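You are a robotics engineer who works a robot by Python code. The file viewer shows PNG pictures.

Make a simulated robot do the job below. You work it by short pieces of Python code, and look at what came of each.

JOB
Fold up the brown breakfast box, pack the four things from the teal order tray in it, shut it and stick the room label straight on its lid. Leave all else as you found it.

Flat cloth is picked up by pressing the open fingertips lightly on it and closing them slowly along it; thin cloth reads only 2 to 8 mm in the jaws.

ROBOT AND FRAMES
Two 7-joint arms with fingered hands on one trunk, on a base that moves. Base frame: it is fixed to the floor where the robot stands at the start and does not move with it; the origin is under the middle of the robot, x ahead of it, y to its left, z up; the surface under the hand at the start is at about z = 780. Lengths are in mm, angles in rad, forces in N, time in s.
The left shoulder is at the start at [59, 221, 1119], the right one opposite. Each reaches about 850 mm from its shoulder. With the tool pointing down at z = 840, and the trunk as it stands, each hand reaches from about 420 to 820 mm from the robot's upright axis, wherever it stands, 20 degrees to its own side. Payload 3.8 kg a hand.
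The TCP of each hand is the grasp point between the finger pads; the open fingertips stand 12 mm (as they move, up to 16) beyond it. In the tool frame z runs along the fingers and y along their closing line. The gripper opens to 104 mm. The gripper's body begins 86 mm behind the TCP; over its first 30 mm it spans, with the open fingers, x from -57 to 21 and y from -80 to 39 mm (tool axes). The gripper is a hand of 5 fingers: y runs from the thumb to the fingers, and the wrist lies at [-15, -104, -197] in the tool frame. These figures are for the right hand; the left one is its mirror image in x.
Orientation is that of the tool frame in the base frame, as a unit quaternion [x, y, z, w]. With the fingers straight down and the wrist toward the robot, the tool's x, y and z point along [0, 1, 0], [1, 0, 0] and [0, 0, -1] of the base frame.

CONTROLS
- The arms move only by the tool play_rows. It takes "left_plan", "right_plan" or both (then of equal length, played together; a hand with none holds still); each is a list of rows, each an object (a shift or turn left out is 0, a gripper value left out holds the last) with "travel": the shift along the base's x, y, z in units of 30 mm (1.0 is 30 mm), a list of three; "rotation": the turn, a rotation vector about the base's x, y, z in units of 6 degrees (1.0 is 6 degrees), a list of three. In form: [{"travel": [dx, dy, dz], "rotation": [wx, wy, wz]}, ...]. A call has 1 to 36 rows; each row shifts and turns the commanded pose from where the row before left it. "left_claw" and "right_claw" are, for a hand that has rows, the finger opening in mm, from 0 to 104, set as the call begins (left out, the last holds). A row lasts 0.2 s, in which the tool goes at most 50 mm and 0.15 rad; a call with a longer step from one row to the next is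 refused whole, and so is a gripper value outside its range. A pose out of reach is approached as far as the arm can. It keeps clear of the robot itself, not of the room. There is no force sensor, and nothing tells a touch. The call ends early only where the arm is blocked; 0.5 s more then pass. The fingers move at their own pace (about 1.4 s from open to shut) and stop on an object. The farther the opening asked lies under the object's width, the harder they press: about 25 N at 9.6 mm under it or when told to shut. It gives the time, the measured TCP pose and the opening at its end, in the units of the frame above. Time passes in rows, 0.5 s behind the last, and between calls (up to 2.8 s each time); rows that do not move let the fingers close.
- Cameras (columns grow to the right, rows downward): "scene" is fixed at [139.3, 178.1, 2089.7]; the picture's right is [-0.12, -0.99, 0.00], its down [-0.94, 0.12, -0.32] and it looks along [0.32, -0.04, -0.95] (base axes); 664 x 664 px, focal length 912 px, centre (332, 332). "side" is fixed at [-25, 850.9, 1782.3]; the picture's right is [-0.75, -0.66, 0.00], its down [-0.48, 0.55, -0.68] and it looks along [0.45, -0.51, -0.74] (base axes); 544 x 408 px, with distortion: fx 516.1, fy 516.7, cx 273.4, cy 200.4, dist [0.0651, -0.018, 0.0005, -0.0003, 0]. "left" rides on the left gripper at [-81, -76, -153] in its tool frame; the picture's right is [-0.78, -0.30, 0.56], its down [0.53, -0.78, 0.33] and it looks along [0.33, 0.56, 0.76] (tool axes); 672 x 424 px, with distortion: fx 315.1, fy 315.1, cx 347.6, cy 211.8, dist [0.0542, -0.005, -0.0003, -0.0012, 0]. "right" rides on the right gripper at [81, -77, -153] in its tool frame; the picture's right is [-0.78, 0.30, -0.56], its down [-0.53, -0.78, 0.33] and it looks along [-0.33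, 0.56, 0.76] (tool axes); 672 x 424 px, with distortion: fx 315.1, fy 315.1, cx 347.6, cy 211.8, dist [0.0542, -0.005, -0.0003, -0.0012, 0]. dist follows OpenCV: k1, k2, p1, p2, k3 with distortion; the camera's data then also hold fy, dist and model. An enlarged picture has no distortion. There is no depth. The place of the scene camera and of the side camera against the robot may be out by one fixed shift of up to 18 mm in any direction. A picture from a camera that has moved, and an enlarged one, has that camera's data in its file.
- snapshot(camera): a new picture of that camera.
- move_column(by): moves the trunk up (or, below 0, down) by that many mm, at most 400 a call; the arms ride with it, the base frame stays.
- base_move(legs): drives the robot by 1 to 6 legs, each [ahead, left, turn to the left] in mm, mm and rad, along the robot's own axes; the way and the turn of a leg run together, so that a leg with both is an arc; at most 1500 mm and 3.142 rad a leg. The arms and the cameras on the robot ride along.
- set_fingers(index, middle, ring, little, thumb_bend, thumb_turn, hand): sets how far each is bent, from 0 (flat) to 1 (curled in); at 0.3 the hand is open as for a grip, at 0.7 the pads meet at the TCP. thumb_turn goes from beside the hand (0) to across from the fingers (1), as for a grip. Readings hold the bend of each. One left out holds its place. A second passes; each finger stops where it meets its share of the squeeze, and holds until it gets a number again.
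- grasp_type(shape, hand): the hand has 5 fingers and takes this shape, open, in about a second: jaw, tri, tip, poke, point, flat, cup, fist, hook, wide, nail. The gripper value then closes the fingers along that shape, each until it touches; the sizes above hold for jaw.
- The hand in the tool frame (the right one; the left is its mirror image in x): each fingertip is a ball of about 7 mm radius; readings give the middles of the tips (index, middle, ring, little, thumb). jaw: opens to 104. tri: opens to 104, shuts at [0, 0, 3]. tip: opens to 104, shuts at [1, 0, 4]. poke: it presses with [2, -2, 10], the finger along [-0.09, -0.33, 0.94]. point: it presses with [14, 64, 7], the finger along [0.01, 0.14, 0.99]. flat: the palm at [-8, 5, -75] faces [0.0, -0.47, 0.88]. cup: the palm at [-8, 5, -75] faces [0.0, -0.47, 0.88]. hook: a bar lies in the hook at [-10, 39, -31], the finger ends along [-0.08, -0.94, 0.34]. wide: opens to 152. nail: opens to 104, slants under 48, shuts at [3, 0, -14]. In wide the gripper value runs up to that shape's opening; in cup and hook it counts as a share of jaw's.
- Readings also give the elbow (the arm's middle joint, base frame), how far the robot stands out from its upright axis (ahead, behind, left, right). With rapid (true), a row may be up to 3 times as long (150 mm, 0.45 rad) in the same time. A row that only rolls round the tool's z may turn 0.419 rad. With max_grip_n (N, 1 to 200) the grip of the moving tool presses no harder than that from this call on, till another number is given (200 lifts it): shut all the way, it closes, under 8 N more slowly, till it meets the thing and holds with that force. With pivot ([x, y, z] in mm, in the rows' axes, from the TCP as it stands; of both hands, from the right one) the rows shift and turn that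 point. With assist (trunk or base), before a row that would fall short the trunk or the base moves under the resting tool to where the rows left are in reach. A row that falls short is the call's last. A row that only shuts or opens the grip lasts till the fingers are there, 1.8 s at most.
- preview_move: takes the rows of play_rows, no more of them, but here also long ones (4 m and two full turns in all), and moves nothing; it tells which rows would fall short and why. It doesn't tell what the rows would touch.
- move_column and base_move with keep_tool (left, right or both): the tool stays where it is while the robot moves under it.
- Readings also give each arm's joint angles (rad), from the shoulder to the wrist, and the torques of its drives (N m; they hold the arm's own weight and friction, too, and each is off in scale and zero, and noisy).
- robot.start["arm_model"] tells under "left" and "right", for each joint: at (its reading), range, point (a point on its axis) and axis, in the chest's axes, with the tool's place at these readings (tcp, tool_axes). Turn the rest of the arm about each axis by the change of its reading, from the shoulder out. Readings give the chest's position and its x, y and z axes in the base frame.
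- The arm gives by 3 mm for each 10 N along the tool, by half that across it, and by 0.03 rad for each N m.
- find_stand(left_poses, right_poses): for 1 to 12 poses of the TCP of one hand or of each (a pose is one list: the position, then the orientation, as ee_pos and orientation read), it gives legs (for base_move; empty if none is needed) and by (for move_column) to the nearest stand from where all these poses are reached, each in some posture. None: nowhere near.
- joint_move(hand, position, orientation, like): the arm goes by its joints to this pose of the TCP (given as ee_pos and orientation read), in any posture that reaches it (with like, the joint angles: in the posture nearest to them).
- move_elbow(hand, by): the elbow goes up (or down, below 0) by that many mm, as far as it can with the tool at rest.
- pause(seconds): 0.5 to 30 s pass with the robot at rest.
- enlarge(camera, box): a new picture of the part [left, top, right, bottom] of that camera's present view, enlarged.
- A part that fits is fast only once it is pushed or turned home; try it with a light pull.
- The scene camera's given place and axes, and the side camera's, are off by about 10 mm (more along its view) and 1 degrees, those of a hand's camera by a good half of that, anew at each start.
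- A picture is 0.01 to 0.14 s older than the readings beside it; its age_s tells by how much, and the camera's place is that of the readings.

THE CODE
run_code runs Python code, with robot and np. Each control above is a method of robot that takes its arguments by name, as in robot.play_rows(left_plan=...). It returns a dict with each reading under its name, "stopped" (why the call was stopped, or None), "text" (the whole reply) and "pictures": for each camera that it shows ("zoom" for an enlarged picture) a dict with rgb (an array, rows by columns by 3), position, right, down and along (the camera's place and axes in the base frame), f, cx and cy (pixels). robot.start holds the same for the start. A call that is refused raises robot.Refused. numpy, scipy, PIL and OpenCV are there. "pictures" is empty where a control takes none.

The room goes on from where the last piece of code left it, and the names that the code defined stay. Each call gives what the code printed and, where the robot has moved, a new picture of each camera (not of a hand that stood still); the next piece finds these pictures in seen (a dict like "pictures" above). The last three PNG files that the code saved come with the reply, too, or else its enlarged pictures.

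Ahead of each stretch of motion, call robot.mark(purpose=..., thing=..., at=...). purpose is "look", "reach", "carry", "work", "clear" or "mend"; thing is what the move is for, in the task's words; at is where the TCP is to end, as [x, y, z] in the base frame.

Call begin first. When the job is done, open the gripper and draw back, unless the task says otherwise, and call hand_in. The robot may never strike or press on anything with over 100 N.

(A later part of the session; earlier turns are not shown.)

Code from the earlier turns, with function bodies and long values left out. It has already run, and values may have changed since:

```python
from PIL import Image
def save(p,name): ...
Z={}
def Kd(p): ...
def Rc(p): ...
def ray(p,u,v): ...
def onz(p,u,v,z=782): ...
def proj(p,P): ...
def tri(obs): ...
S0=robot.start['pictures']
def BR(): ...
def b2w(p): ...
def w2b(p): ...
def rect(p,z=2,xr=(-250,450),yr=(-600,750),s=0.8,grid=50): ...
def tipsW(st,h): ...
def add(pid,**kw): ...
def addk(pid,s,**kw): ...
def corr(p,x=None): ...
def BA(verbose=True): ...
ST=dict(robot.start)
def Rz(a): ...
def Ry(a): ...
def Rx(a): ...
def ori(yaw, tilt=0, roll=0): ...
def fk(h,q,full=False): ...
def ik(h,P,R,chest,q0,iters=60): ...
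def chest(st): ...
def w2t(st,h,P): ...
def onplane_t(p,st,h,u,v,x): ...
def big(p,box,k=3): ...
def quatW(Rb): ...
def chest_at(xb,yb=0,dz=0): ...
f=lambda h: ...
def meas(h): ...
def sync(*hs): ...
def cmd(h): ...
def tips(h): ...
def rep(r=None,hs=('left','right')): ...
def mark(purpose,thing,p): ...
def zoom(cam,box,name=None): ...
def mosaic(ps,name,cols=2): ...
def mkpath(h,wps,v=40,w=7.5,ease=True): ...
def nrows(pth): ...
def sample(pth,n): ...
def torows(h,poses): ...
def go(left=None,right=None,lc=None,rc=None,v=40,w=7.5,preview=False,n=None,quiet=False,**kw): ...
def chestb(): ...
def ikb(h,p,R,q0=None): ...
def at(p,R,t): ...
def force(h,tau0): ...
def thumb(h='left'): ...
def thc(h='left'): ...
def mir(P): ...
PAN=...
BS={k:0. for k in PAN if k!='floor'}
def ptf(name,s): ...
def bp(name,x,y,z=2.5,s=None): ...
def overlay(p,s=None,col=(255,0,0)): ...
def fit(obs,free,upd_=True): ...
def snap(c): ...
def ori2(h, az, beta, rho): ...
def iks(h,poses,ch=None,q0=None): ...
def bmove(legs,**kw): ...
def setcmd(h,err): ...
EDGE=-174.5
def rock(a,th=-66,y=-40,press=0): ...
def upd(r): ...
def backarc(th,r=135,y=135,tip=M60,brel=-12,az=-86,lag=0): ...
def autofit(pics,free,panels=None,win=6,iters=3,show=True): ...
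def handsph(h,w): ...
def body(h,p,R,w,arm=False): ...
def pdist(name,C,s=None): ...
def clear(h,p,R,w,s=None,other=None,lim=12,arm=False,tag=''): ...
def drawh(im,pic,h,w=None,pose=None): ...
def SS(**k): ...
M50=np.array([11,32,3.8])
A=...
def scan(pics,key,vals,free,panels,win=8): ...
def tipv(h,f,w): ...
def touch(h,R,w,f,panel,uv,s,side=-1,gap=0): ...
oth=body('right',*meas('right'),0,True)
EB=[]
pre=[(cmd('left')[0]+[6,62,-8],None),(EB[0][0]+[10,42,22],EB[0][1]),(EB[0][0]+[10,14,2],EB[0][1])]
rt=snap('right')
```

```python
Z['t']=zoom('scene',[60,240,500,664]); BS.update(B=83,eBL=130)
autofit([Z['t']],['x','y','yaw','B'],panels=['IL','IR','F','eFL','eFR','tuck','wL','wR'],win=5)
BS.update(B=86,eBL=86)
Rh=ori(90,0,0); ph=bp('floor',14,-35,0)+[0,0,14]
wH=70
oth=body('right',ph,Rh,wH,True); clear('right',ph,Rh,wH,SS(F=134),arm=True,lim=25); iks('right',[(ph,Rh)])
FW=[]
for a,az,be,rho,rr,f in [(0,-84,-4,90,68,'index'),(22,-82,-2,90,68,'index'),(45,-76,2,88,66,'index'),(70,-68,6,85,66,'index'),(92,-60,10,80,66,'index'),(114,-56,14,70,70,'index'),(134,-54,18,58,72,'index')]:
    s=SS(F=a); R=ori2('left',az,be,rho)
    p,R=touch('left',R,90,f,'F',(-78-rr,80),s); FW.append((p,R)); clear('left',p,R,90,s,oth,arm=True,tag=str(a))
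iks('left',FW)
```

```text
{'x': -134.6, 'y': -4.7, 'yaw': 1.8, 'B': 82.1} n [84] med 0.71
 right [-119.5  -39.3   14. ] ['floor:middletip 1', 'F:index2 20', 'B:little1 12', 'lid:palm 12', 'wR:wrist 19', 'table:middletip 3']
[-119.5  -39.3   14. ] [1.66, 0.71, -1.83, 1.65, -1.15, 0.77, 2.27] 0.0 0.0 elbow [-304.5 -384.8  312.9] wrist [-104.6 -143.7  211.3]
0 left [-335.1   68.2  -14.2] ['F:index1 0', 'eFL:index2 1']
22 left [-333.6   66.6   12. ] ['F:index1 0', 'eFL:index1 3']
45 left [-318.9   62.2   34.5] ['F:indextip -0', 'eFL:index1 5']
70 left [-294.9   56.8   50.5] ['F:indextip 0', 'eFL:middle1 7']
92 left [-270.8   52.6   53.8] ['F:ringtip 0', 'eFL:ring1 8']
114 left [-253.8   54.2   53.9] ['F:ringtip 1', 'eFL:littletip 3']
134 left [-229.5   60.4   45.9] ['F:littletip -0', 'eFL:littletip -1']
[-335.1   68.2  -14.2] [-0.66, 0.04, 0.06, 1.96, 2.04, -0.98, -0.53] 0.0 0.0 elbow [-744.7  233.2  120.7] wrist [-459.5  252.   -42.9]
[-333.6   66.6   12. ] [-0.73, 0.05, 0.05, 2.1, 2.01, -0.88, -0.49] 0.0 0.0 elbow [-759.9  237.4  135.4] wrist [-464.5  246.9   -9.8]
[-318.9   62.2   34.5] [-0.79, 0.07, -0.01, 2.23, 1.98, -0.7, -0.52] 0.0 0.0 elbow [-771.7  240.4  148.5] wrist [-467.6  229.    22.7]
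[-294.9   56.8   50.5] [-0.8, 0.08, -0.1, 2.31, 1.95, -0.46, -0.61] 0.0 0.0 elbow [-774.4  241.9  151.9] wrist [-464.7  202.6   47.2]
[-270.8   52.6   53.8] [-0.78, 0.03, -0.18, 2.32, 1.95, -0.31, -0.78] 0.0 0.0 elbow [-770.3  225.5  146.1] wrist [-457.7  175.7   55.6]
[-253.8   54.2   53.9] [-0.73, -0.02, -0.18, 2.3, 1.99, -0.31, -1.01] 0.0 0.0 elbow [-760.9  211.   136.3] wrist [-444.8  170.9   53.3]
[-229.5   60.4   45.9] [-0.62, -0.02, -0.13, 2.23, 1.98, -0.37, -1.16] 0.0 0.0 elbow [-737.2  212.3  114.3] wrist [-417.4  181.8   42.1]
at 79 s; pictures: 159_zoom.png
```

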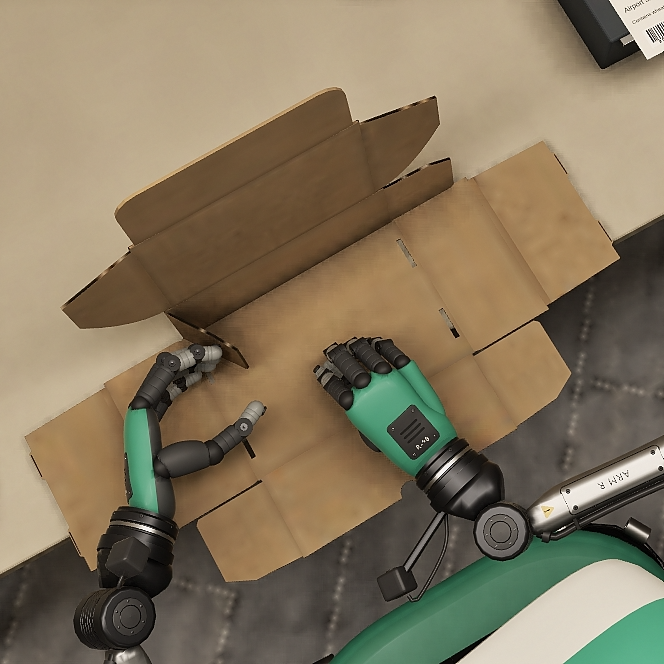

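```python
qR=[1.18,0.63,-1.12,1.47,1.53,-1.12,-0.74]
def body(h,p,R,w,arm=False,q0=None):
    N,C,r=handsph(h,w); C=C@R.T+p
    if arm:
        q,e,a=ik(h,np.array(p,float),R,chestb(),ST[h+'_joint angles'] if q0 is None else q0,30); _,_,ps,_=fk(h,q,True); c=chestb(); el=c[1]@ps[3]+c[0]; wr=c[1]@ps[5]+c[0]
        for t in np.linspace(.1,1,10): N=N+['arm']; C=np.vstack([C,wr+t*(el-wr)]); r=np.append(r,28 if t<.9 else 55)
    return N,C,r
Rh=ori(90,0); ph=bp('floor',12,-50,0)+[0,0,14]; wH=76
oth=body('right',ph,Rh,wH,True,qR); iks('right',[(ph,Rh)],q0=qR)
FW=[]; wl=90
for a,az,be,rho,rr in [(0,-66,6,0,70),(22,-66,8,0,68),(45,-64,14,0,66),(70,-62,20,0,66),(92,-58,26,0,66),(114,-56,30,0,66),(134,-54,34,0,68)]:
    s=SS(F=a); R=ori2('left',az,be,rho)
    p,R=touch('left',R,wl,'thumb','F',(-78-rr,92),s); FW.append((p,R)); clear('left',p,R,wl,s,oth,arm=True,tag=str(a))
iks('left',FW)
EF=[]
for e,az,be,rr in [(0,-50,32,52),(25,-52,32,50),(50,-60,32,50),(75,-72,32,48),(100,-84,32,47),(128,-94,32,46)]:
    s=SS(F=89 if e==0 else 91,eFL=e); R=ori2('left',az,be,0)
    p,R=touch('left',R,wl,'thumb','eFL',(-78-42,116+rr),s); EF.append((p,R)); clear('left',p,R,wl,s,oth,arm=True,tag='ear'+str(e))
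iks('left',EF)
```

```text
[-121.   -54.3   14. ] [1.09, 0.7, -1.09, 1.66, 1.54, -1.16, -0.81] 0.0 0.0 elbow [-344.8 -385.4  204.6] wrist [-105.9 -158.8  211.3]
0 left [-284.3   79.9   33.5] ['F:thumb1 -0', 'eFL:thumb1 -1']
22 left [-283.2   78.3   63.1] ['F:thumb1 0', 'eFL:thumb1 1']
45 left [-267.3   73.9   90.2] ['F:thumb1 0', 'eFL:thumb1 1']
70 left [-238.8   70.1  110.9] ['F:thumbtip -0', 'eFL:thumb1 2']
92 left [-210.8   67.1  116.1] ['F:thumbtip -0', 'eFL:thumb1 8']
114 left [-183.    65.5  112.1] ['F:thumbtip 0']
134 left [-158.4   64.1  101.4] ['F:thumbtip 0']
[-284.3   79.9   33.5] [-0.31, 0.02, 0.13, 1.77, 2.25, -1.48, -1.95] 0.0 0.0 elbow [-659.3  231.1   67.8] wrist [-354.9  275.3  -49.8]
[-283.2   78.3   63.1] [-0.35, 0.03, 0.13, 1.91, 2.22, -1.4, -1.87] 0.0 0.0 elbow [-670.1  234.4   72.5] wrist [-354.9  276.2  -12.9]
[-267.3   73.9   90.2] [-0.37, 0.06, 0.12, 2.07, 2.12, -1.25, -1.75] 0.0 0.0 elbow [-674.2  243.1   74.9] wrist [-348.8  275.3   36.6]
[-238.8   70.1  110.9] [-0.31, 0.12, 0.1, 2.17, 2.0, -1.09, -1.59] 0.0 0.0 elbow [-658.2  259.3   69.7] wrist [-329.4  272.5   80.2]
[-210.8   67.1  116.1] [-0.26, 0.19, 0.06, 2.22, 1.85, -0.93, -1.44] 0.0 0.0 elbow [-642.7  278.4   67.2] wrist [-316.3  264.3  108.7]
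[-183.    65.5  112.1] [-0.17, 0.25, 0.01, 2.19, 1.75, -0.84, -1.33] 0.0 0.0 elbow [-617.8  295.    63.8] wrist [-295.4  258.9  120.2]
[-158.4   64.1  101.4] [-0.09, 0.31, -0.05, 2.15, 1.65, -0.75, -1.23] 0.0 0.0 elbow [-595.   311.    63.8] wrist [-276.8  252.6  125.1]
ear0 left [-210.7  140.8   89.3] ['eFL:thumbtip -0']
ear25 left [-188.   137.9   89.2] ['eFL:thumbtip 0']
ear50 left [-171.2  126.3   88.9] ['eFL:thumbtip -0']
ear75 left [-164.2  106.5   88.7] ['eFL:thumbtip 0']
ear100 left [-165.1   85.1   88.6] ['eFL:thumbtip -0']
ear128 left [-175.2   63.    88.7] ['eFL:thumbtip -0']
[-210.7  140.8   89.3] [-0.35, 0.17, 0.25, 2.23, 1.84, -0.97, -1.42] 0.0 0.0 elbow [-667.8  279.1   77.2] wrist [-342.4  321.1  105.2]
[-188.   137.9   89.2] [-0.24, 0.2, 0.22, 2.15, 1.82, -0.99, -1.39] 0.0 0.0 elbow [-638.5  287.2   67.7] wrist [-313.2  322.7  105.2]
[-171.2  126.3   88.9] [-0.09, 0.25, 0.18, 2.02, 1.84, -1.1, -1.37] 0.0 0.0 elbow [-594.6  298.8   60.1] wrist [-269.5  326.7  104.8]
[-164.2  106.5   88.7] [0.09, 0.3, 0.09, 1.86, 1.9, -1.25, -1.37] 0.0 0.0 elbow [-544.8  311.8   60.4] wrist [-218.7  323.   104.6]
[-165.1   85.1   88.6] [0.25, 0.35, -0.04, 1.71, 1.98, -1.38, -1.39] 0.0 0.0 elbow [-500.5  321.3   68.1] wrist [-173.5  308.2  104.6]
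[-175.2   63.    88.7] [0.36, 0.37, -0.16, 1.61, 2.04, -1.47, -1.41] 0.0 0.0 elbow [-470.2  324.6   76.6] wrist [-144.7  284.2  104.7]
at 79 s; pictures: none, as the robot has not moved
```

```python
ph=bp('floor',13,-14,0)+[0,0,14]; Rh=ori(91,1); oth=body('right',ph,Rh,wH,True,qR)
TL=tipv('left','thumb',wl); R0f=FW[0][1]
clear('left',*FW[-1],wl,SS(F=134),oth); clear('left',*EF[-1],wl,SS(F=90,eFL=128),oth); clear('right',ph,Rh,wH,SS(F=134),lim=20)
L1=[((-150,150,66),None,25)]
L2=[((-215,165,105),ori2('left',-74,14,50)),(at((-305,110,35),R0f,TL),R0f),(at((-312,100,-18),R0f,TL),None,25),(at((-284,86,-26),R0f,TL),None,15)]
R2=[((-152,0,34),ori(22,36)),((-148,-12,42),ori(60,10)),(ph+[-4,0,22],Rh),(ph+[0,0,6],None,10),(ph+[0,0,-7.5],None,4)]
def sweep(h,wps,w,s=None,other=None,lim=6,step=2):
    pt=mkpath(h,wps); ps=sample(pt,nrows(pt)); res={}
    for k,(p,R) in enumerate(ps):
        N,C,r=body(h,w2b(p),BR().T@R,w if np.isscalar(w) else np.interp(k,[0,7],w))
        for n in PAN:
            d=pdist(n,C,s)-r; i=d.argmin()
            if d[i]<lim and d[i]<res.get(n,(99,))[0]: res[n]=(round(float(d[i])),N[i],k)
        d=np.where(C[:,0]>EDGE,C[:,2],np.hypot(EDGE-C[:,0],np.maximum(C[:,2],0)))-r; i=d.argmin()
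        if d[i]<lim and d[i]<res.get('table',(99,))[0]: res['table']=(round(float(d[i])),N[i],k)
        if other is not None:
            N2,C2,r2=other; D=np.linalg.norm(C[:,None]-C2[None],axis=2)-r[:,None]-r2[None]; i,j=np.unravel_index(D.argmin(),D.shape)
            if D[i,j]<min(30,res.get('HAND',(99,))[0]): res['HAND']=(round(float(D[i,j])),N[i],N2[j],k)
    print('sweep',h,len(ps),res)
sweep('left',L1+L2,[50,wl]); sweep('right',R2,[0,wH])
def prev(**a):
    pt={h:mkpath(h,x) for h,x in a.items()}; N=min(36,max(nrows(p) for p in pt.values()))
    t=robot.preview_move(**{h+'_plan':torows(h,sample(p,N)) for h,p in pt.items()})['text']; print(t.split('\n')[0]); return 'every row is in reach' in t
if prev(left=L1+L2+FW+EF,right=R2):
    mark('reach','brown breakfast box',L2[-1][0])
    go(left=L1,quiet=True)
    go(left=L2[:1],right=[(cmd('right')[0]+[0,0,16],None,8)],lc=wl,quiet=True)
    r=go(left=L2[1:],right=R2,rc=wH); print(tips('right')[[0,1,4]],thumb(),ST['right_joint torques'])
    Z['t']=zoom('scene',[60,240,500,664]); BS.update(B=86,eBL=86)
    autofit([Z['t']],['x','y','yaw','B'],panels=['IL','IR','F','eFL','eFR','tuck','wL','wR'],win=5)
    Image.fromarray(overlay(Z['t'])).save('a.png')
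```

```text
left [-158.4   64.1  101.4] ['F:thumbtip 0', 'HAND indextip-palm 34']
 left [-175.2   63.    88.7] ['eFL:thumbtip 0', 'HAND ringtip-palm 28']
 right [-121.1  -18.3   14. ] ['floor:thumbtip 1', 'F:index2 18', 'B:little1 14', 'lid:palm 13', 'wR:wrist 18', 'table:thumbtip 4']
sweep left 20 {'eBL': (-8, 'middle0', 0), 'eFL': (2, 'thumb3', 19)}
sweep right 19 {'floor': (-6, 'thumbtip', 18), 'table': (-4, 'thumbtip', 18)}
every row is in reach
19 rows
left tcp [-285.2   80.4   28.3] err [-2.3 -3.   1.8] rot [-0.   0.4  0.1] w 91.0 q [-0.32, 0.18, 0.02, 1.76, 2.39, -1.38, -2.05]
right tcp [-120.4  -18.6   12.4] err [ 0.7 -0.3  5.9] rot [-0.1 -0.4 -0.3] w 73.9 q [1.65, 0.66, -1.82, 1.62, 1.98, -0.76, -0.86]
[[-127.4   23.7    8.4]
 [-109.8   25.7    9.2]
 [-118.5  -66.     8.4]] [-287.4   81.9  -23.4] [9.68, -0.09, 1.62, 0.56, -0.21, -0.17, -0.08]
{'x': -134.3, 'y': -9.6, 'yaw': 2.6, 'B': 82.9} n [41] med 0.39
at 87 s; pictures: scene, right, left, side, a.png
```

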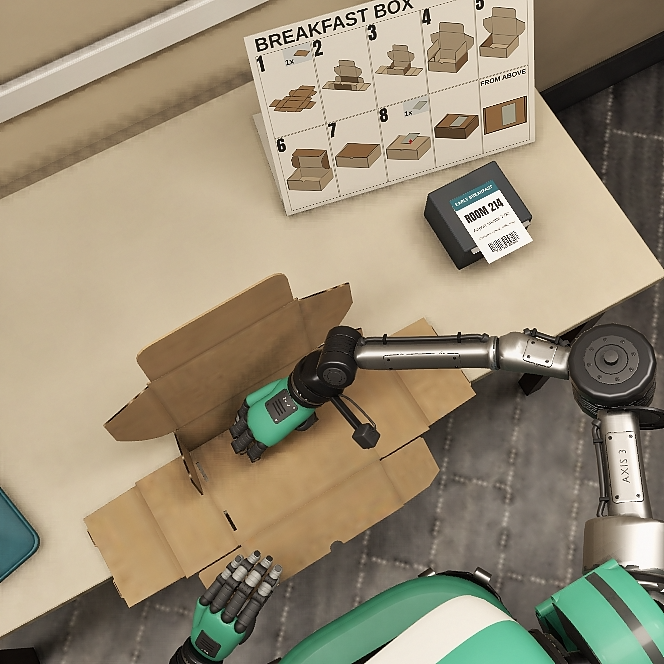

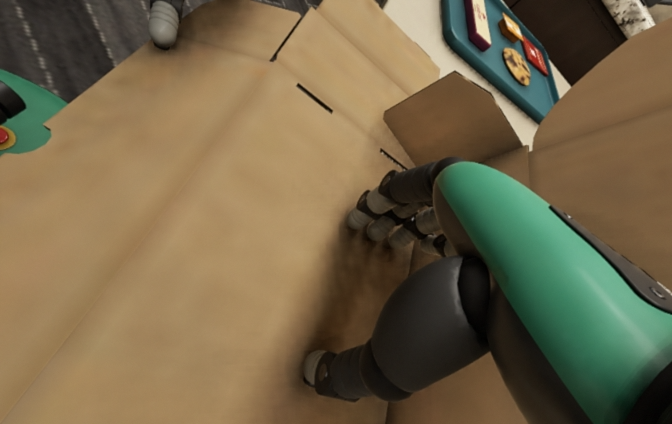

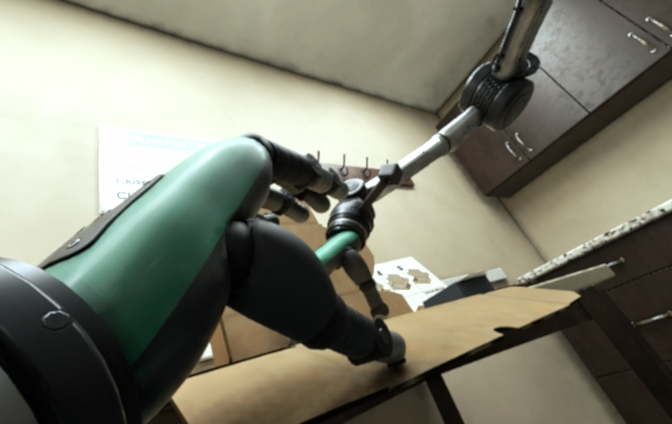

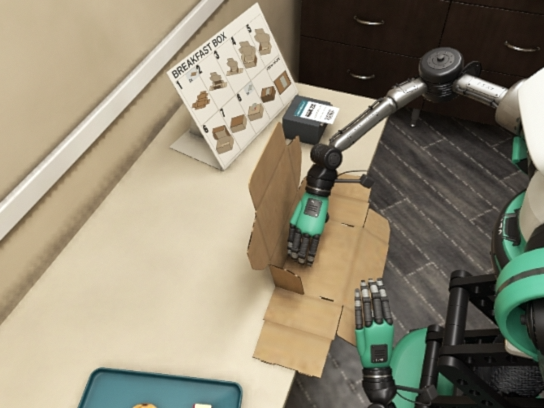

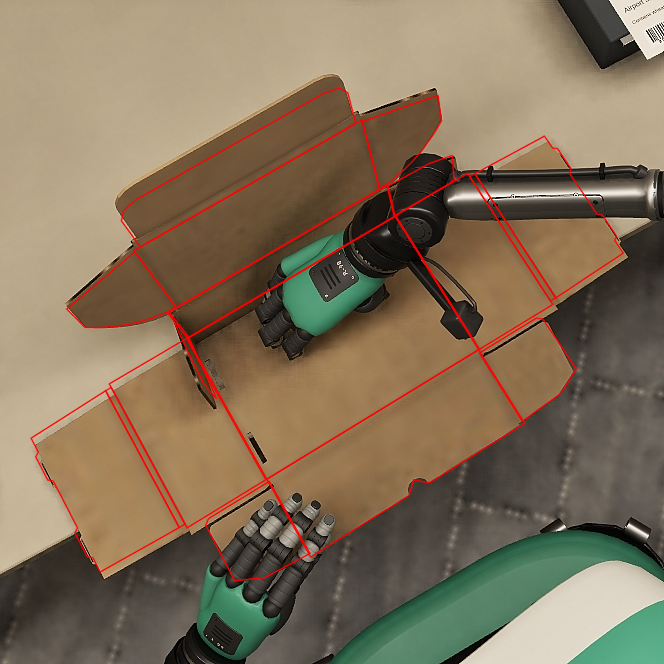

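```python
Z['d']=zoom('side',[220,110,420,390]); t=Z['t']
fit([(t,104,577,'IL',-71,289),(t,33,445,'IL',71,289),(t,628,257,'IR',-71,-289),(t,548,141,'IR',71,-289),(t,576,369,'eFR',-142,-187),(t,523,423,'F',-160,-117),(t,67,305,'wL',276,180.5),(t,436,89,'wR',276,-180.5),(t,132,238,'lid',309,108),(t,215,406,'eBL',142,187)],['x','y','yaw','B','lid','eBL'])
autofit([Z['t'],Z['d']],['x','y','yaw','B','lid','F','eBL'],panels=['IL','IR','F','eFL','eFR','tuck','wL','wR','eBL'],win=3)
mosaic([overlay(Z['t']),overlay(Z['d'])],'a')
Z['n1']=zoom('right',[430,0,580,110],'b')
```

```text
{'x': -139.4, 'y': -11.0, 'yaw': 2.8, 'B': 95.7, 'lid': -28.7, 'eBL': 83.7} res [0.6 2.6 2.  2.4 4.2 6.  0.4 2.9 2.5 0.3]
{'x': -142.4, 'y': -10.8, 'yaw': 2.7, 'B': 81.6, 'lid': -5.1, 'F': 4.4, 'eBL': 83.3} n [51, 47] med 0.63
at 87 s; pictures: a.png, b.png
```

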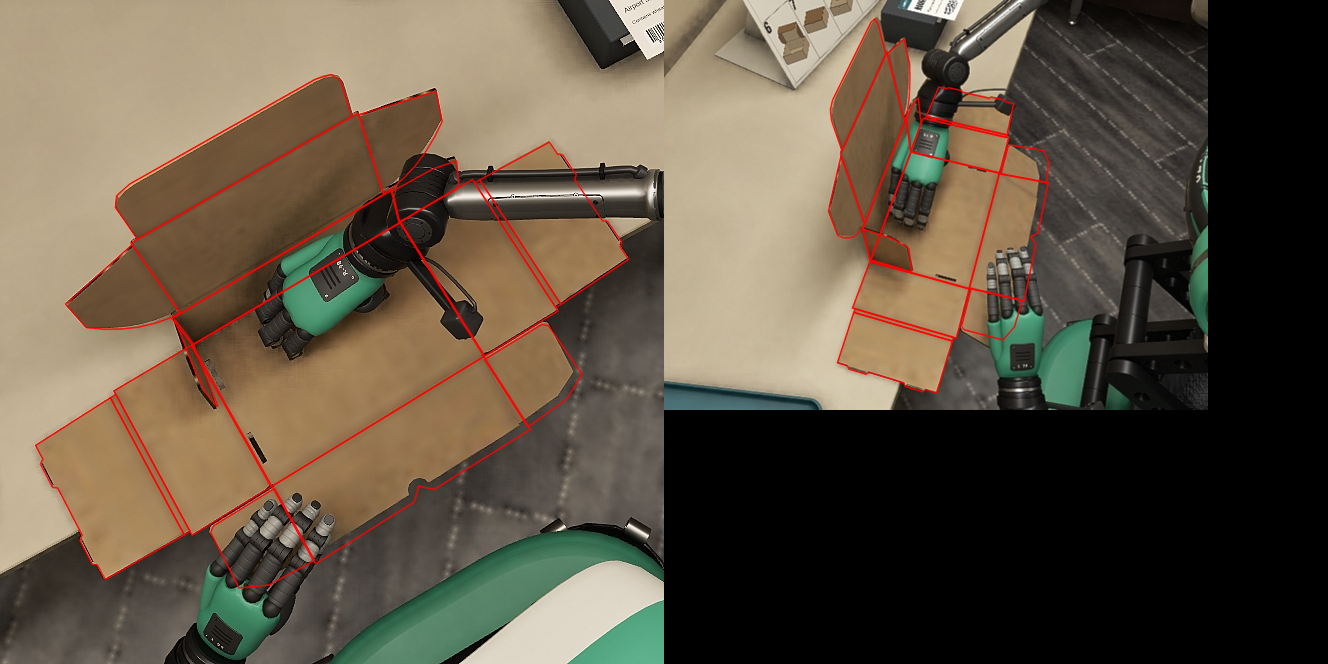

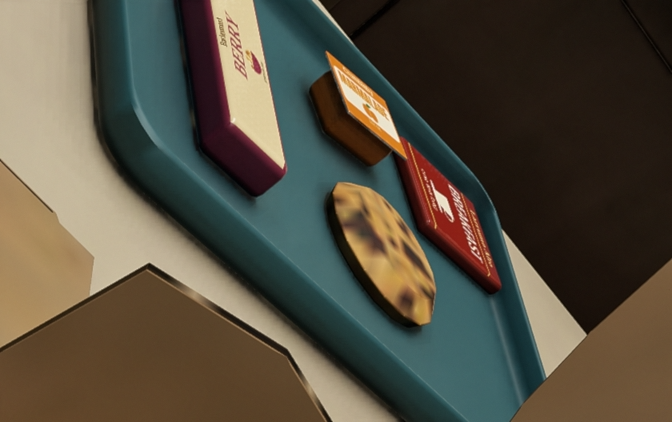

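```python
lf=dict(seen['left'],cam='left'); rt=dict(seen['right'],cam='right'); d=Z['d']
BS.update(F=-20)
fit([(t,576,369,'eFR',-142,-187),(t,523,423,'F',-160,-117),(t,428,487,'F',-160,-11),(lf,582,294,'eFR',-142,-187),(lf,500,334,'F',-160,11),(rt,47,153,'F',-160,-11),(d,1041-664,171,'eFR',-142,-187)],['F'])
R_,t_=ptf('F',BS); print('thumb in wall frame',(thumb()-t_)@R_)
mosaic([overlay(lf),overlay(rt)],'a')
```

```text
{'F': -32.8} res [ 5.1  3.8  5.4  6.7  4.1 11.6 17.9]
thumb in wall frame [-144.    99.3   14.4]
at 87 s; pictures: a.png
```

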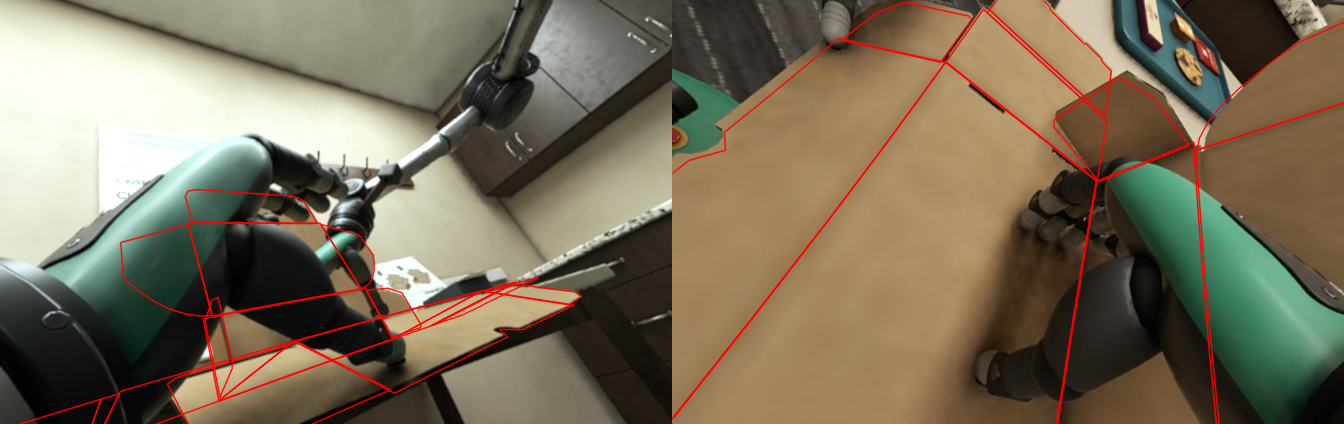

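```python
L=[(at((-300,90,-17),R0f,TL),None,12),(at((-328,106,-20),R0f,TL),None,15)]
mark('mend','brown breakfast box',L[-1][0])
r=go(left=L)
Z['t']=zoom('scene',[60,240,500,664]); Z['d']=zoom('side',[220,110,420,390]); lf=snap('left')
scan([Z['t'],Z['d']],'F',[-20,-14,-8,-2],['x','y','yaw','F'],['IL','IR','F','eFL','eFR'],win=4)
mosaic([overlay(Z['t'])[240:],overlay(lf)],'a')
```

```text
5 rows
left tcp [-329.6  101.6   33.8] err [-2.8 -1.8  1.3] rot [0.1 0.1 0.3] w 92.5 q [-0.47, 0.22, 0.06, 1.85, 2.45, -1.43, -2.09]
{'x': -142.0, 'y': -10.2, 'yaw': 2.7, 'F': 1.1} n [47, 41] med 0.55
at 88 s; pictures: scene, left, side, a.png
```

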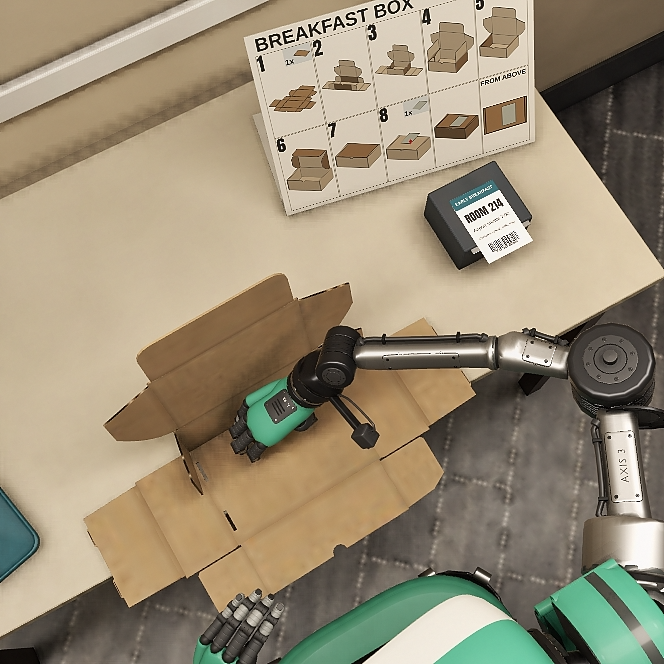

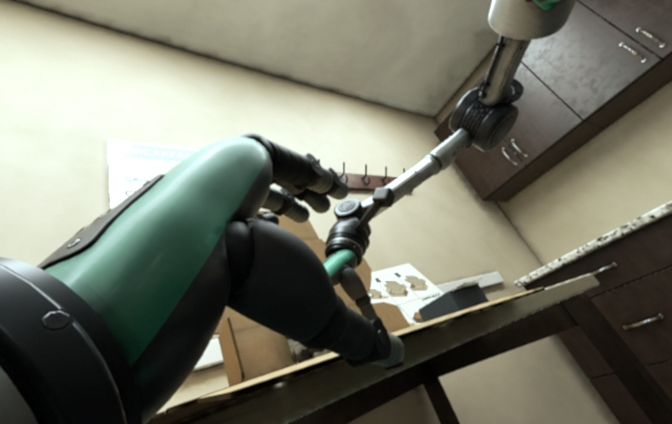

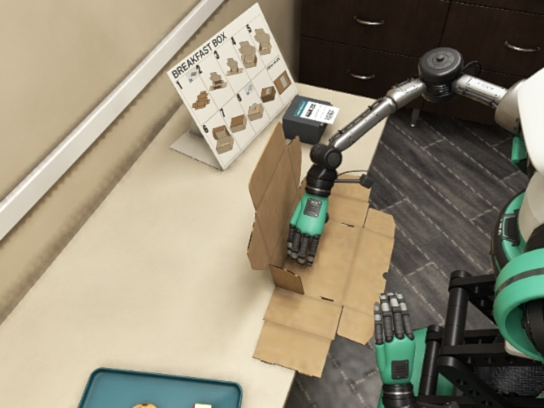

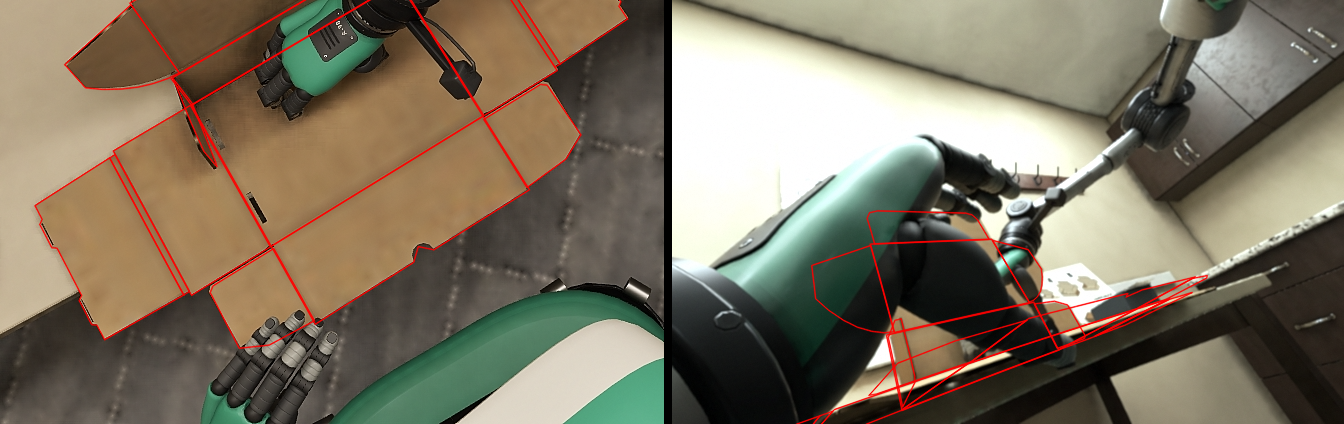

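```python
BS.update(F=-5)
clear('right',*meas('right'),74,arm=True,lim=15); clear('right',*meas('right'),74,SS(B=86,lid=0),arm=True,lim=15)
oth=body('right',*meas('right'),74,True)
FW=[]
for a,az,be,rho,rr in [(0,-64,6,0,66),(22,-64,8,0,66),(45,-62,14,0,66),(70,-60,20,0,66),(92,-56,26,0,66),(114,-54,30,0,66),(134,-52,34,0,68)]:
    s=SS(F=a); R=ori2('left',az,be,rho)
    p,R=touch('left',R,wl,'thumb','F',(-78-rr,90),s); FW.append((p,R))
clear('left',*FW[-1],wl,s,oth)
L=[(at((-326,104,-36),R0f,TL),None,12),(FW[0][0]+[0,0,-22],FW[0][1],14),(FW[0][0],None,12),(FW[1][0],FW[1][1],14)]
mark('work','brown breakfast box',FW[-1][0])
r=go(left=L); print(thumb())
Z['d']=zoom('side',[260,190,420,390]); BS.update(F=22); mosaic([overlay(Z['d']),overlay(snap('right'))],'a')
```

```text
right [-120.4  -18.2   12.3] ['floor:middletip -1', 'B:littletip 8', 'lid:palm 11', 'table:middletip 2']
 right [-120.4  -18.2   12.3] ['floor:middletip -1', 'B:little1 5', 'lid:palm 4', 'wR:wrist 11', 'table:middletip 2']
 left [-166.4   56.6  101.4] ['F:thumbtip 0', 'HAND middletip-palm 36']
10 rows
left tcp [-291.4   65.8   63.2] err [-1.6 -2.8  0.8] rot [ 0.1 -0.1  0.1] w 91.1 q [-0.41, 0.22, -0.02, 1.95, 2.39, -1.23, -2.05]
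[-292.8   69.7    9. ]
at 91 s; pictures: scene, left, side, a.png
```

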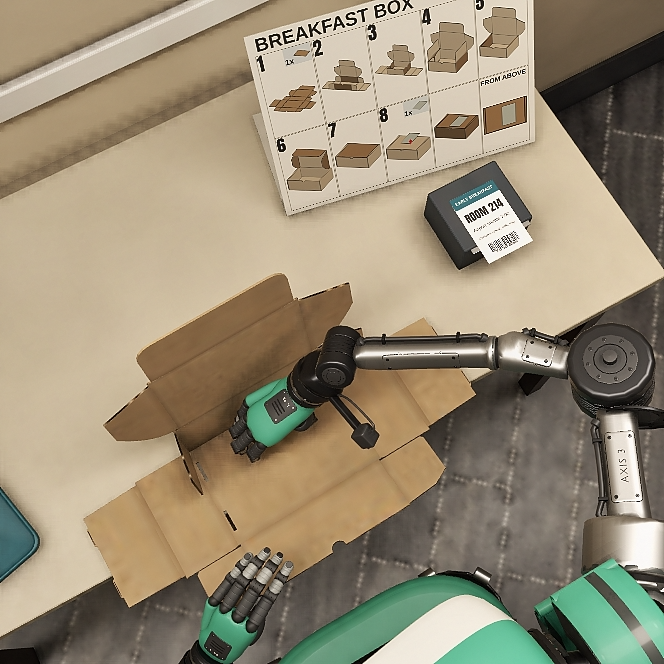

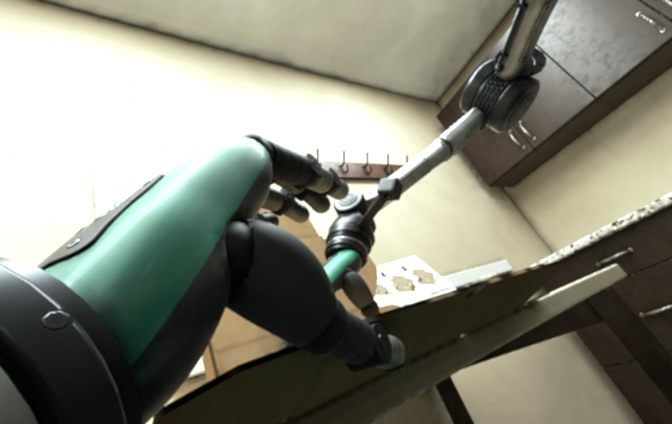

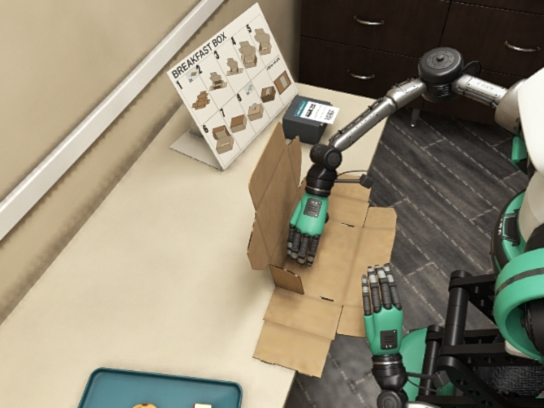

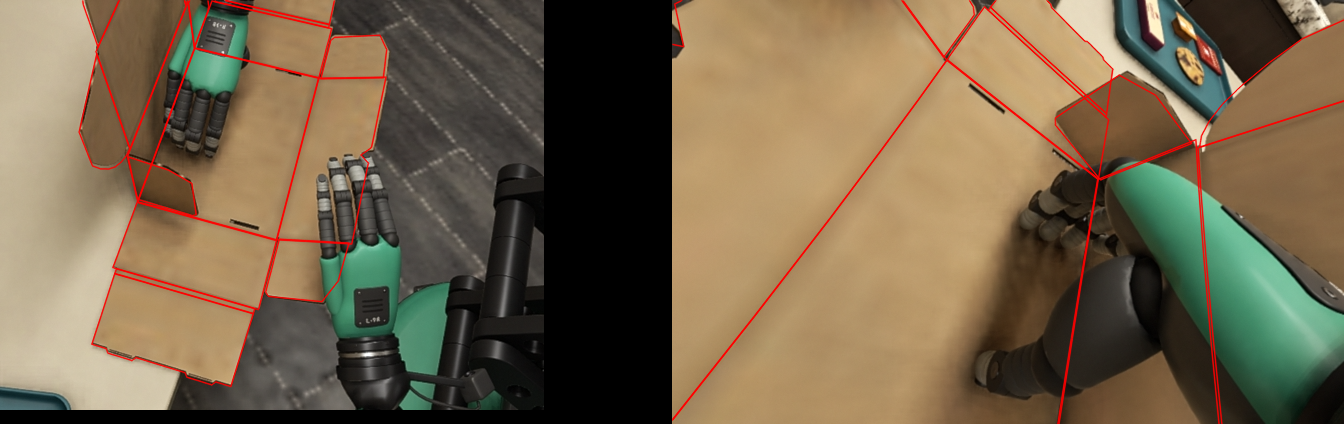

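```python
s=SS(F=137); R=ori2('left',-52,34,0); FW[-1]=touch('left',R,wl,'thumb','F',(-78-68,90),s)
clear('right',*meas('right'),74,s,lim=15)
r=go(left=FW[2:],v=18,w=6)
Z['t1']=zoom('scene',[140,330,470,640]); BS.update(F=136); rt1=snap('right')
im1=overlay(Z['t1'])
s=SS(F=74); R=ori2('left',-50,32,0); pb=touch('left',R,wl,'thumb','F',(-78-58,112),s,gap=3)
mark('clear','brown breakfast box',pb[0])
r=go(left=[FW[-2],pb],v=26)
Z['t']=zoom('scene',[60,240,500,664]); Z['d']=zoom('side',[220,110,420,390])
scan([Z['t'],Z['d']],'F',[80,85,90,95],['x','y','yaw','F','B','lid'],['IL','IR','F','eFL','eFR','tuck','wL','wR'],win=4)
mosaic([im1,overlay(Z['t'])],'a')
```

```text
right [-120.4  -18.2   12.3] ['floor:middletip -1', 'B:littletip 8', 'lid:palm 11', 'table:middletip 2']
10 rows
left tcp [-165.7   56.6  101.6] err [-2.2 -0.1  2.5] rot [0.2 0.2 0.2] w 89.7 q [-0.08, 0.64, -0.24, 2.2, 1.86, -0.39, -1.28]
5 rows
left tcp [-236.    75.3  101.1] err [-0.2 -1.8  1.1] rot [ 0.1 -0.   0. ] w 92.3 q [-0.46, 0.53, -0.03, 2.38, 2.0, -0.48, -1.56]
{'x': -141.0, 'y': -11.0, 'yaw': 2.2, 'F': 88.0, 'B': 80.7, 'lid': -3.7} n [76, 75] med 0.6
at 95 s; pictures: scene, left, side, a.png
```

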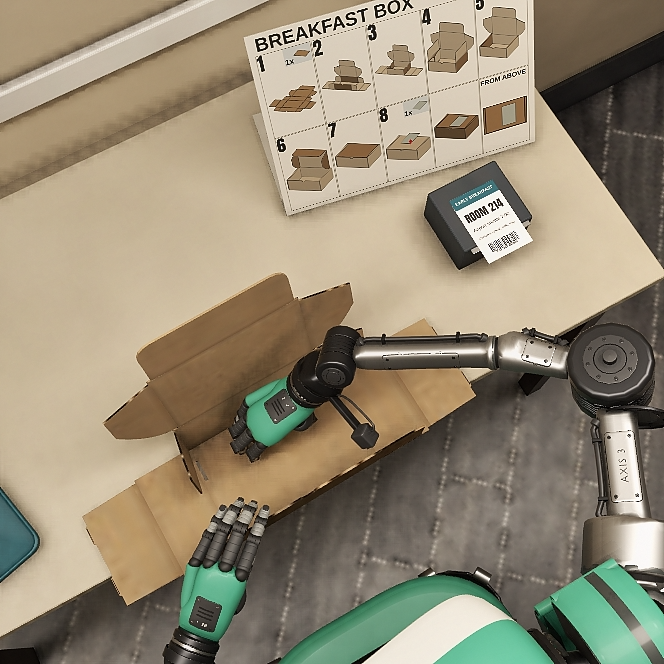

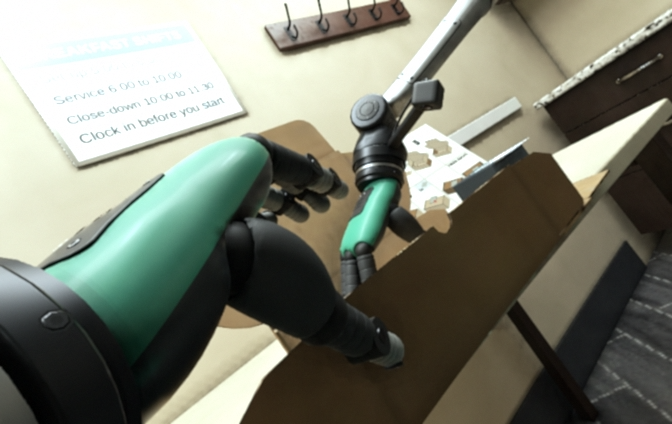

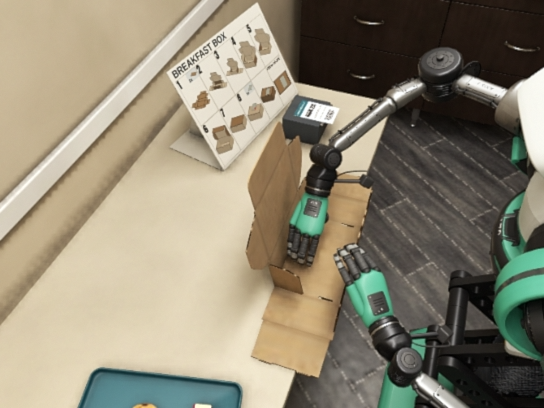

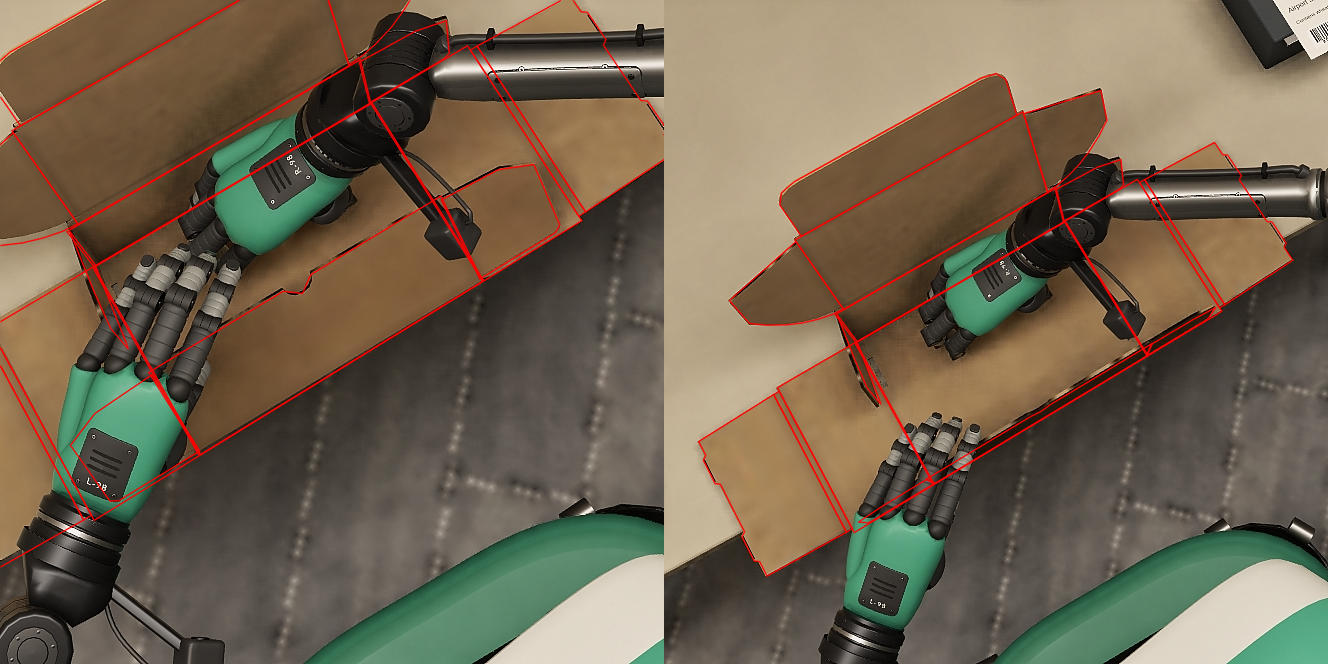

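```python
EF=[]
for e,az,be,rr in [(0,-50,32,50),(25,-52,32,50),(50,-58,32,50),(75,-68,32,48),(100,-78,32,47),(130,-86,32,46)]:
    s=SS(F=88 if e==0 else 91,eFL=e); R=ori2('left',az,be,0)
    p,R=touch('left',R,wl,'thumb','eFL',(-78-40,116+rr),s); EF.append((p,R))
clear('left',*EF[-1],wl,s,oth); clear('left',*EF[-2],wl,SS(F=91,eFL=100),oth)
pre=[(EF[0][0]+[-14,-4,2],EF[0][1],25)]
sweep('left',pre,wl)
mark('work','brown breakfast box',EF[-1][0])
r=go(left=pre+[(p,R,14) for p,R in EF])
Z['t1']=zoom('scene',[100,380,340,620]); BS.update(eFL=130,F=90); rt1=snap('right')
mosaic([overlay(Z['t1']),overlay(rt1)],'a')
```

```text
left [-179.4   55.    86.7] ['eFL:thumbtip 0', 'HAND ringtip-palm 27']
 left [-169.7   79.    86.6] ['eFL:thumbtip 0', 'HAND middletip-palm 38']
sweep left 4 {}
13 rows
left tcp [-180.3   60.6   88.8] err [-1.   5.6  2.1] rot [ 2.  -0.1  0.7] w 91.9 q [0.28, 0.61, -0.3, 1.79, 2.19, -1.13, -1.48]
at 98 s; pictures: scene, left, side, a.png
```

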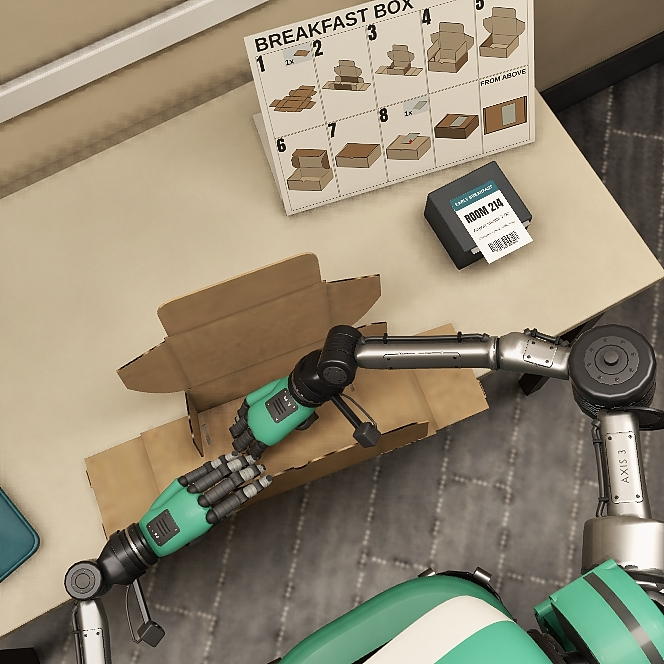

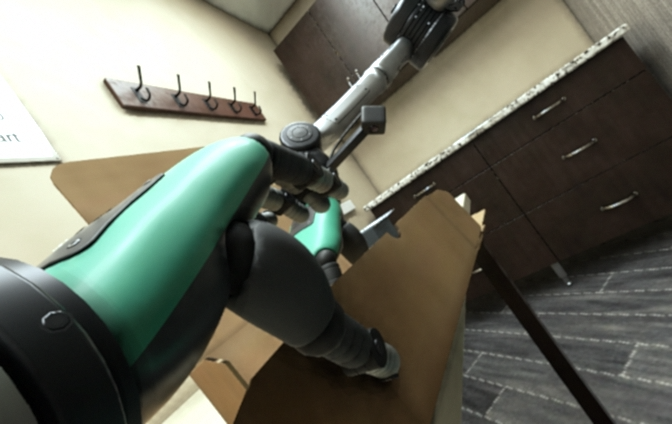

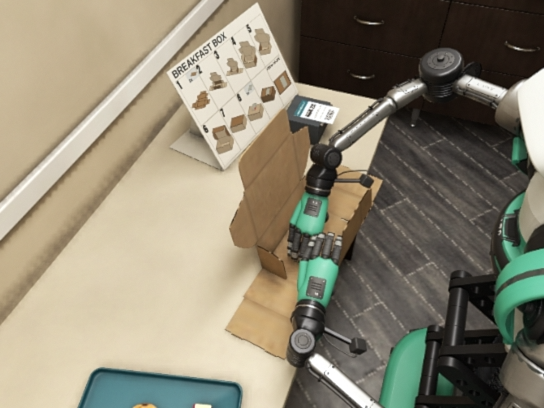

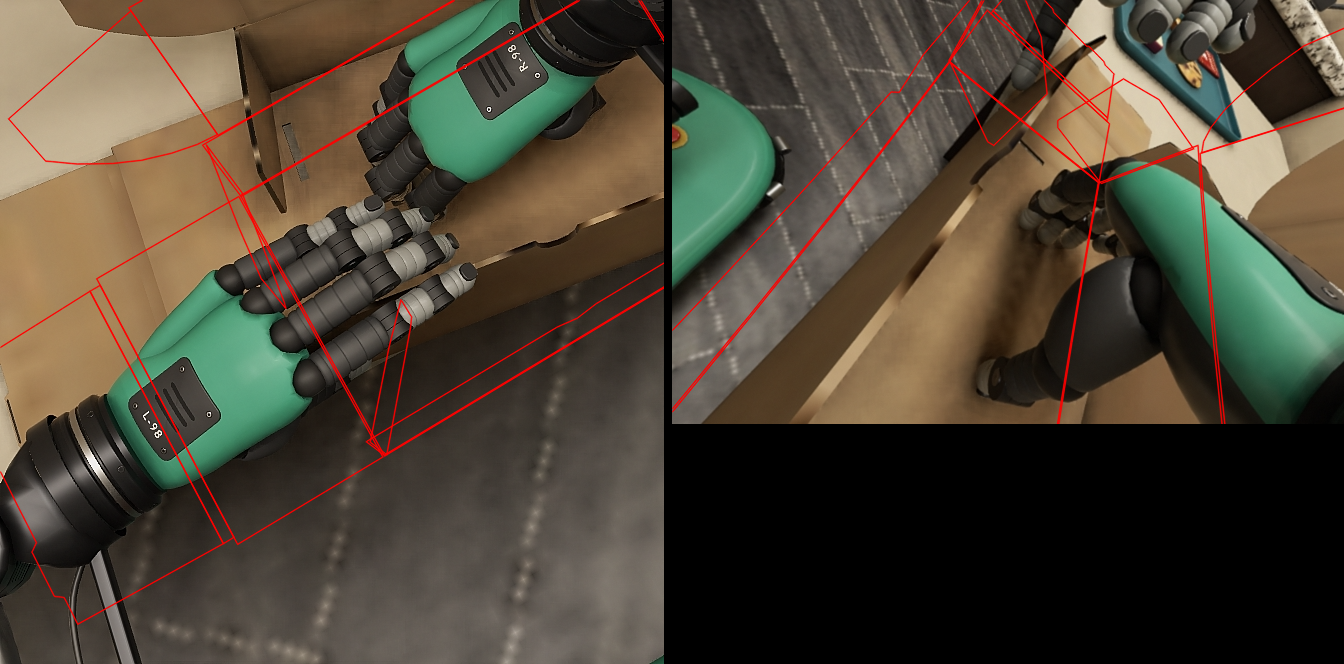

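```python
print(ST['left_joint torques'],ST['right_joint torques'],ST['left_fingertips'],ST['left_bend']); rep(None)
sc=dict(seen['scene'],cam='scene'); sd=dict(seen['side'],cam='side')
BS.update(eFL=10,yaw=-10,x=-115)
fit([(sc,86,459,'IL',71,289),(sc,452,323,'IR',71,-289),(sc,487,407,'IR',-71,-289),(sc,117,372,'wL',276,180.5),(sc,381,275,'wR',276,-180.5),(sd,226,330,'IL',71,289),(sd,382,180,'IR',-71,-289),(sd,235,247,'wL',225,180.5)],['x','y','yaw','B','SL'])
Z['t']=zoom('scene',[60,220,500,660]); Z['d']=zoom('side',[210,100,420,380]); Z['n1']=zoom('right',[270,10,470,170]); Z['n2']=zoom('left',[170,250,480,424])
autofit([Z['t'],Z['d']],['x','y','yaw','B','lid','F'],panels=['IL','IR','F','eFR','tuck','wL','wR'],win=5)
mosaic([overlay(Z['t']),overlay(Z['d'])],'a'); mosaic([Z['n1'],Z['n2']],'b')
clear('left',*meas('left'),91,other=body('right',*meas('right'),74)); clear('right',*meas('right'),74)
```

```text
[6.63, -1.33, 0.2, 6.36, 2.46, 0.65, -0.15] [9.42, -2.63, 2.51, 1.68, 0.26, 0.13, 0.06] [[-6.3, 51.8, 5.0], [10.9, 52.1, 3.6], [26.9, 54.2, 1.3], [42.7, 50.9, -16.1], [3.3, -56.7, 1.0]] [0.35, 0.35, 0.35, 0.37, 0.35, 0.99]
left tcp [-180.3   60.6   88.8] err [-1.   5.6  2.1] rot [ 2.  -0.1  0.7] w 91.9 q [0.28, 0.61, -0.3, 1.79, 2.19, -1.13, -1.48]
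right tcp [-118.4  -20.2   12.9] err [ 2.8 -1.9  6.4] rot [-0.  -0.5  0.2] w 74.8 q [1.64, 0.66, -1.82, 1.62, 1.99, -0.76, -0.88]
{'x': -116.5, 'y': -33.7, 'yaw': -7.5, 'B': 81.5, 'SL': -0.8} res [0.7 2.  3.8 0.4 1.8 0.8 1.7 2.2]
{'x': -115.7, 'y': -33.2, 'yaw': -7.8, 'B': 81.8, 'lid': -4.5, 'F': 87.9} n [58, 55] med 0.58
 left [-180.3   60.6   88.8] ['F:thumb0 -6', 'eFL:thumb0 -6', 'HAND ringtip-palm 31']
 right [-118.4  -20.2   12.9] ['floor:thumbtip -0', 'table:thumbtip 2']
at 98 s; pictures: a.png, b.png
```

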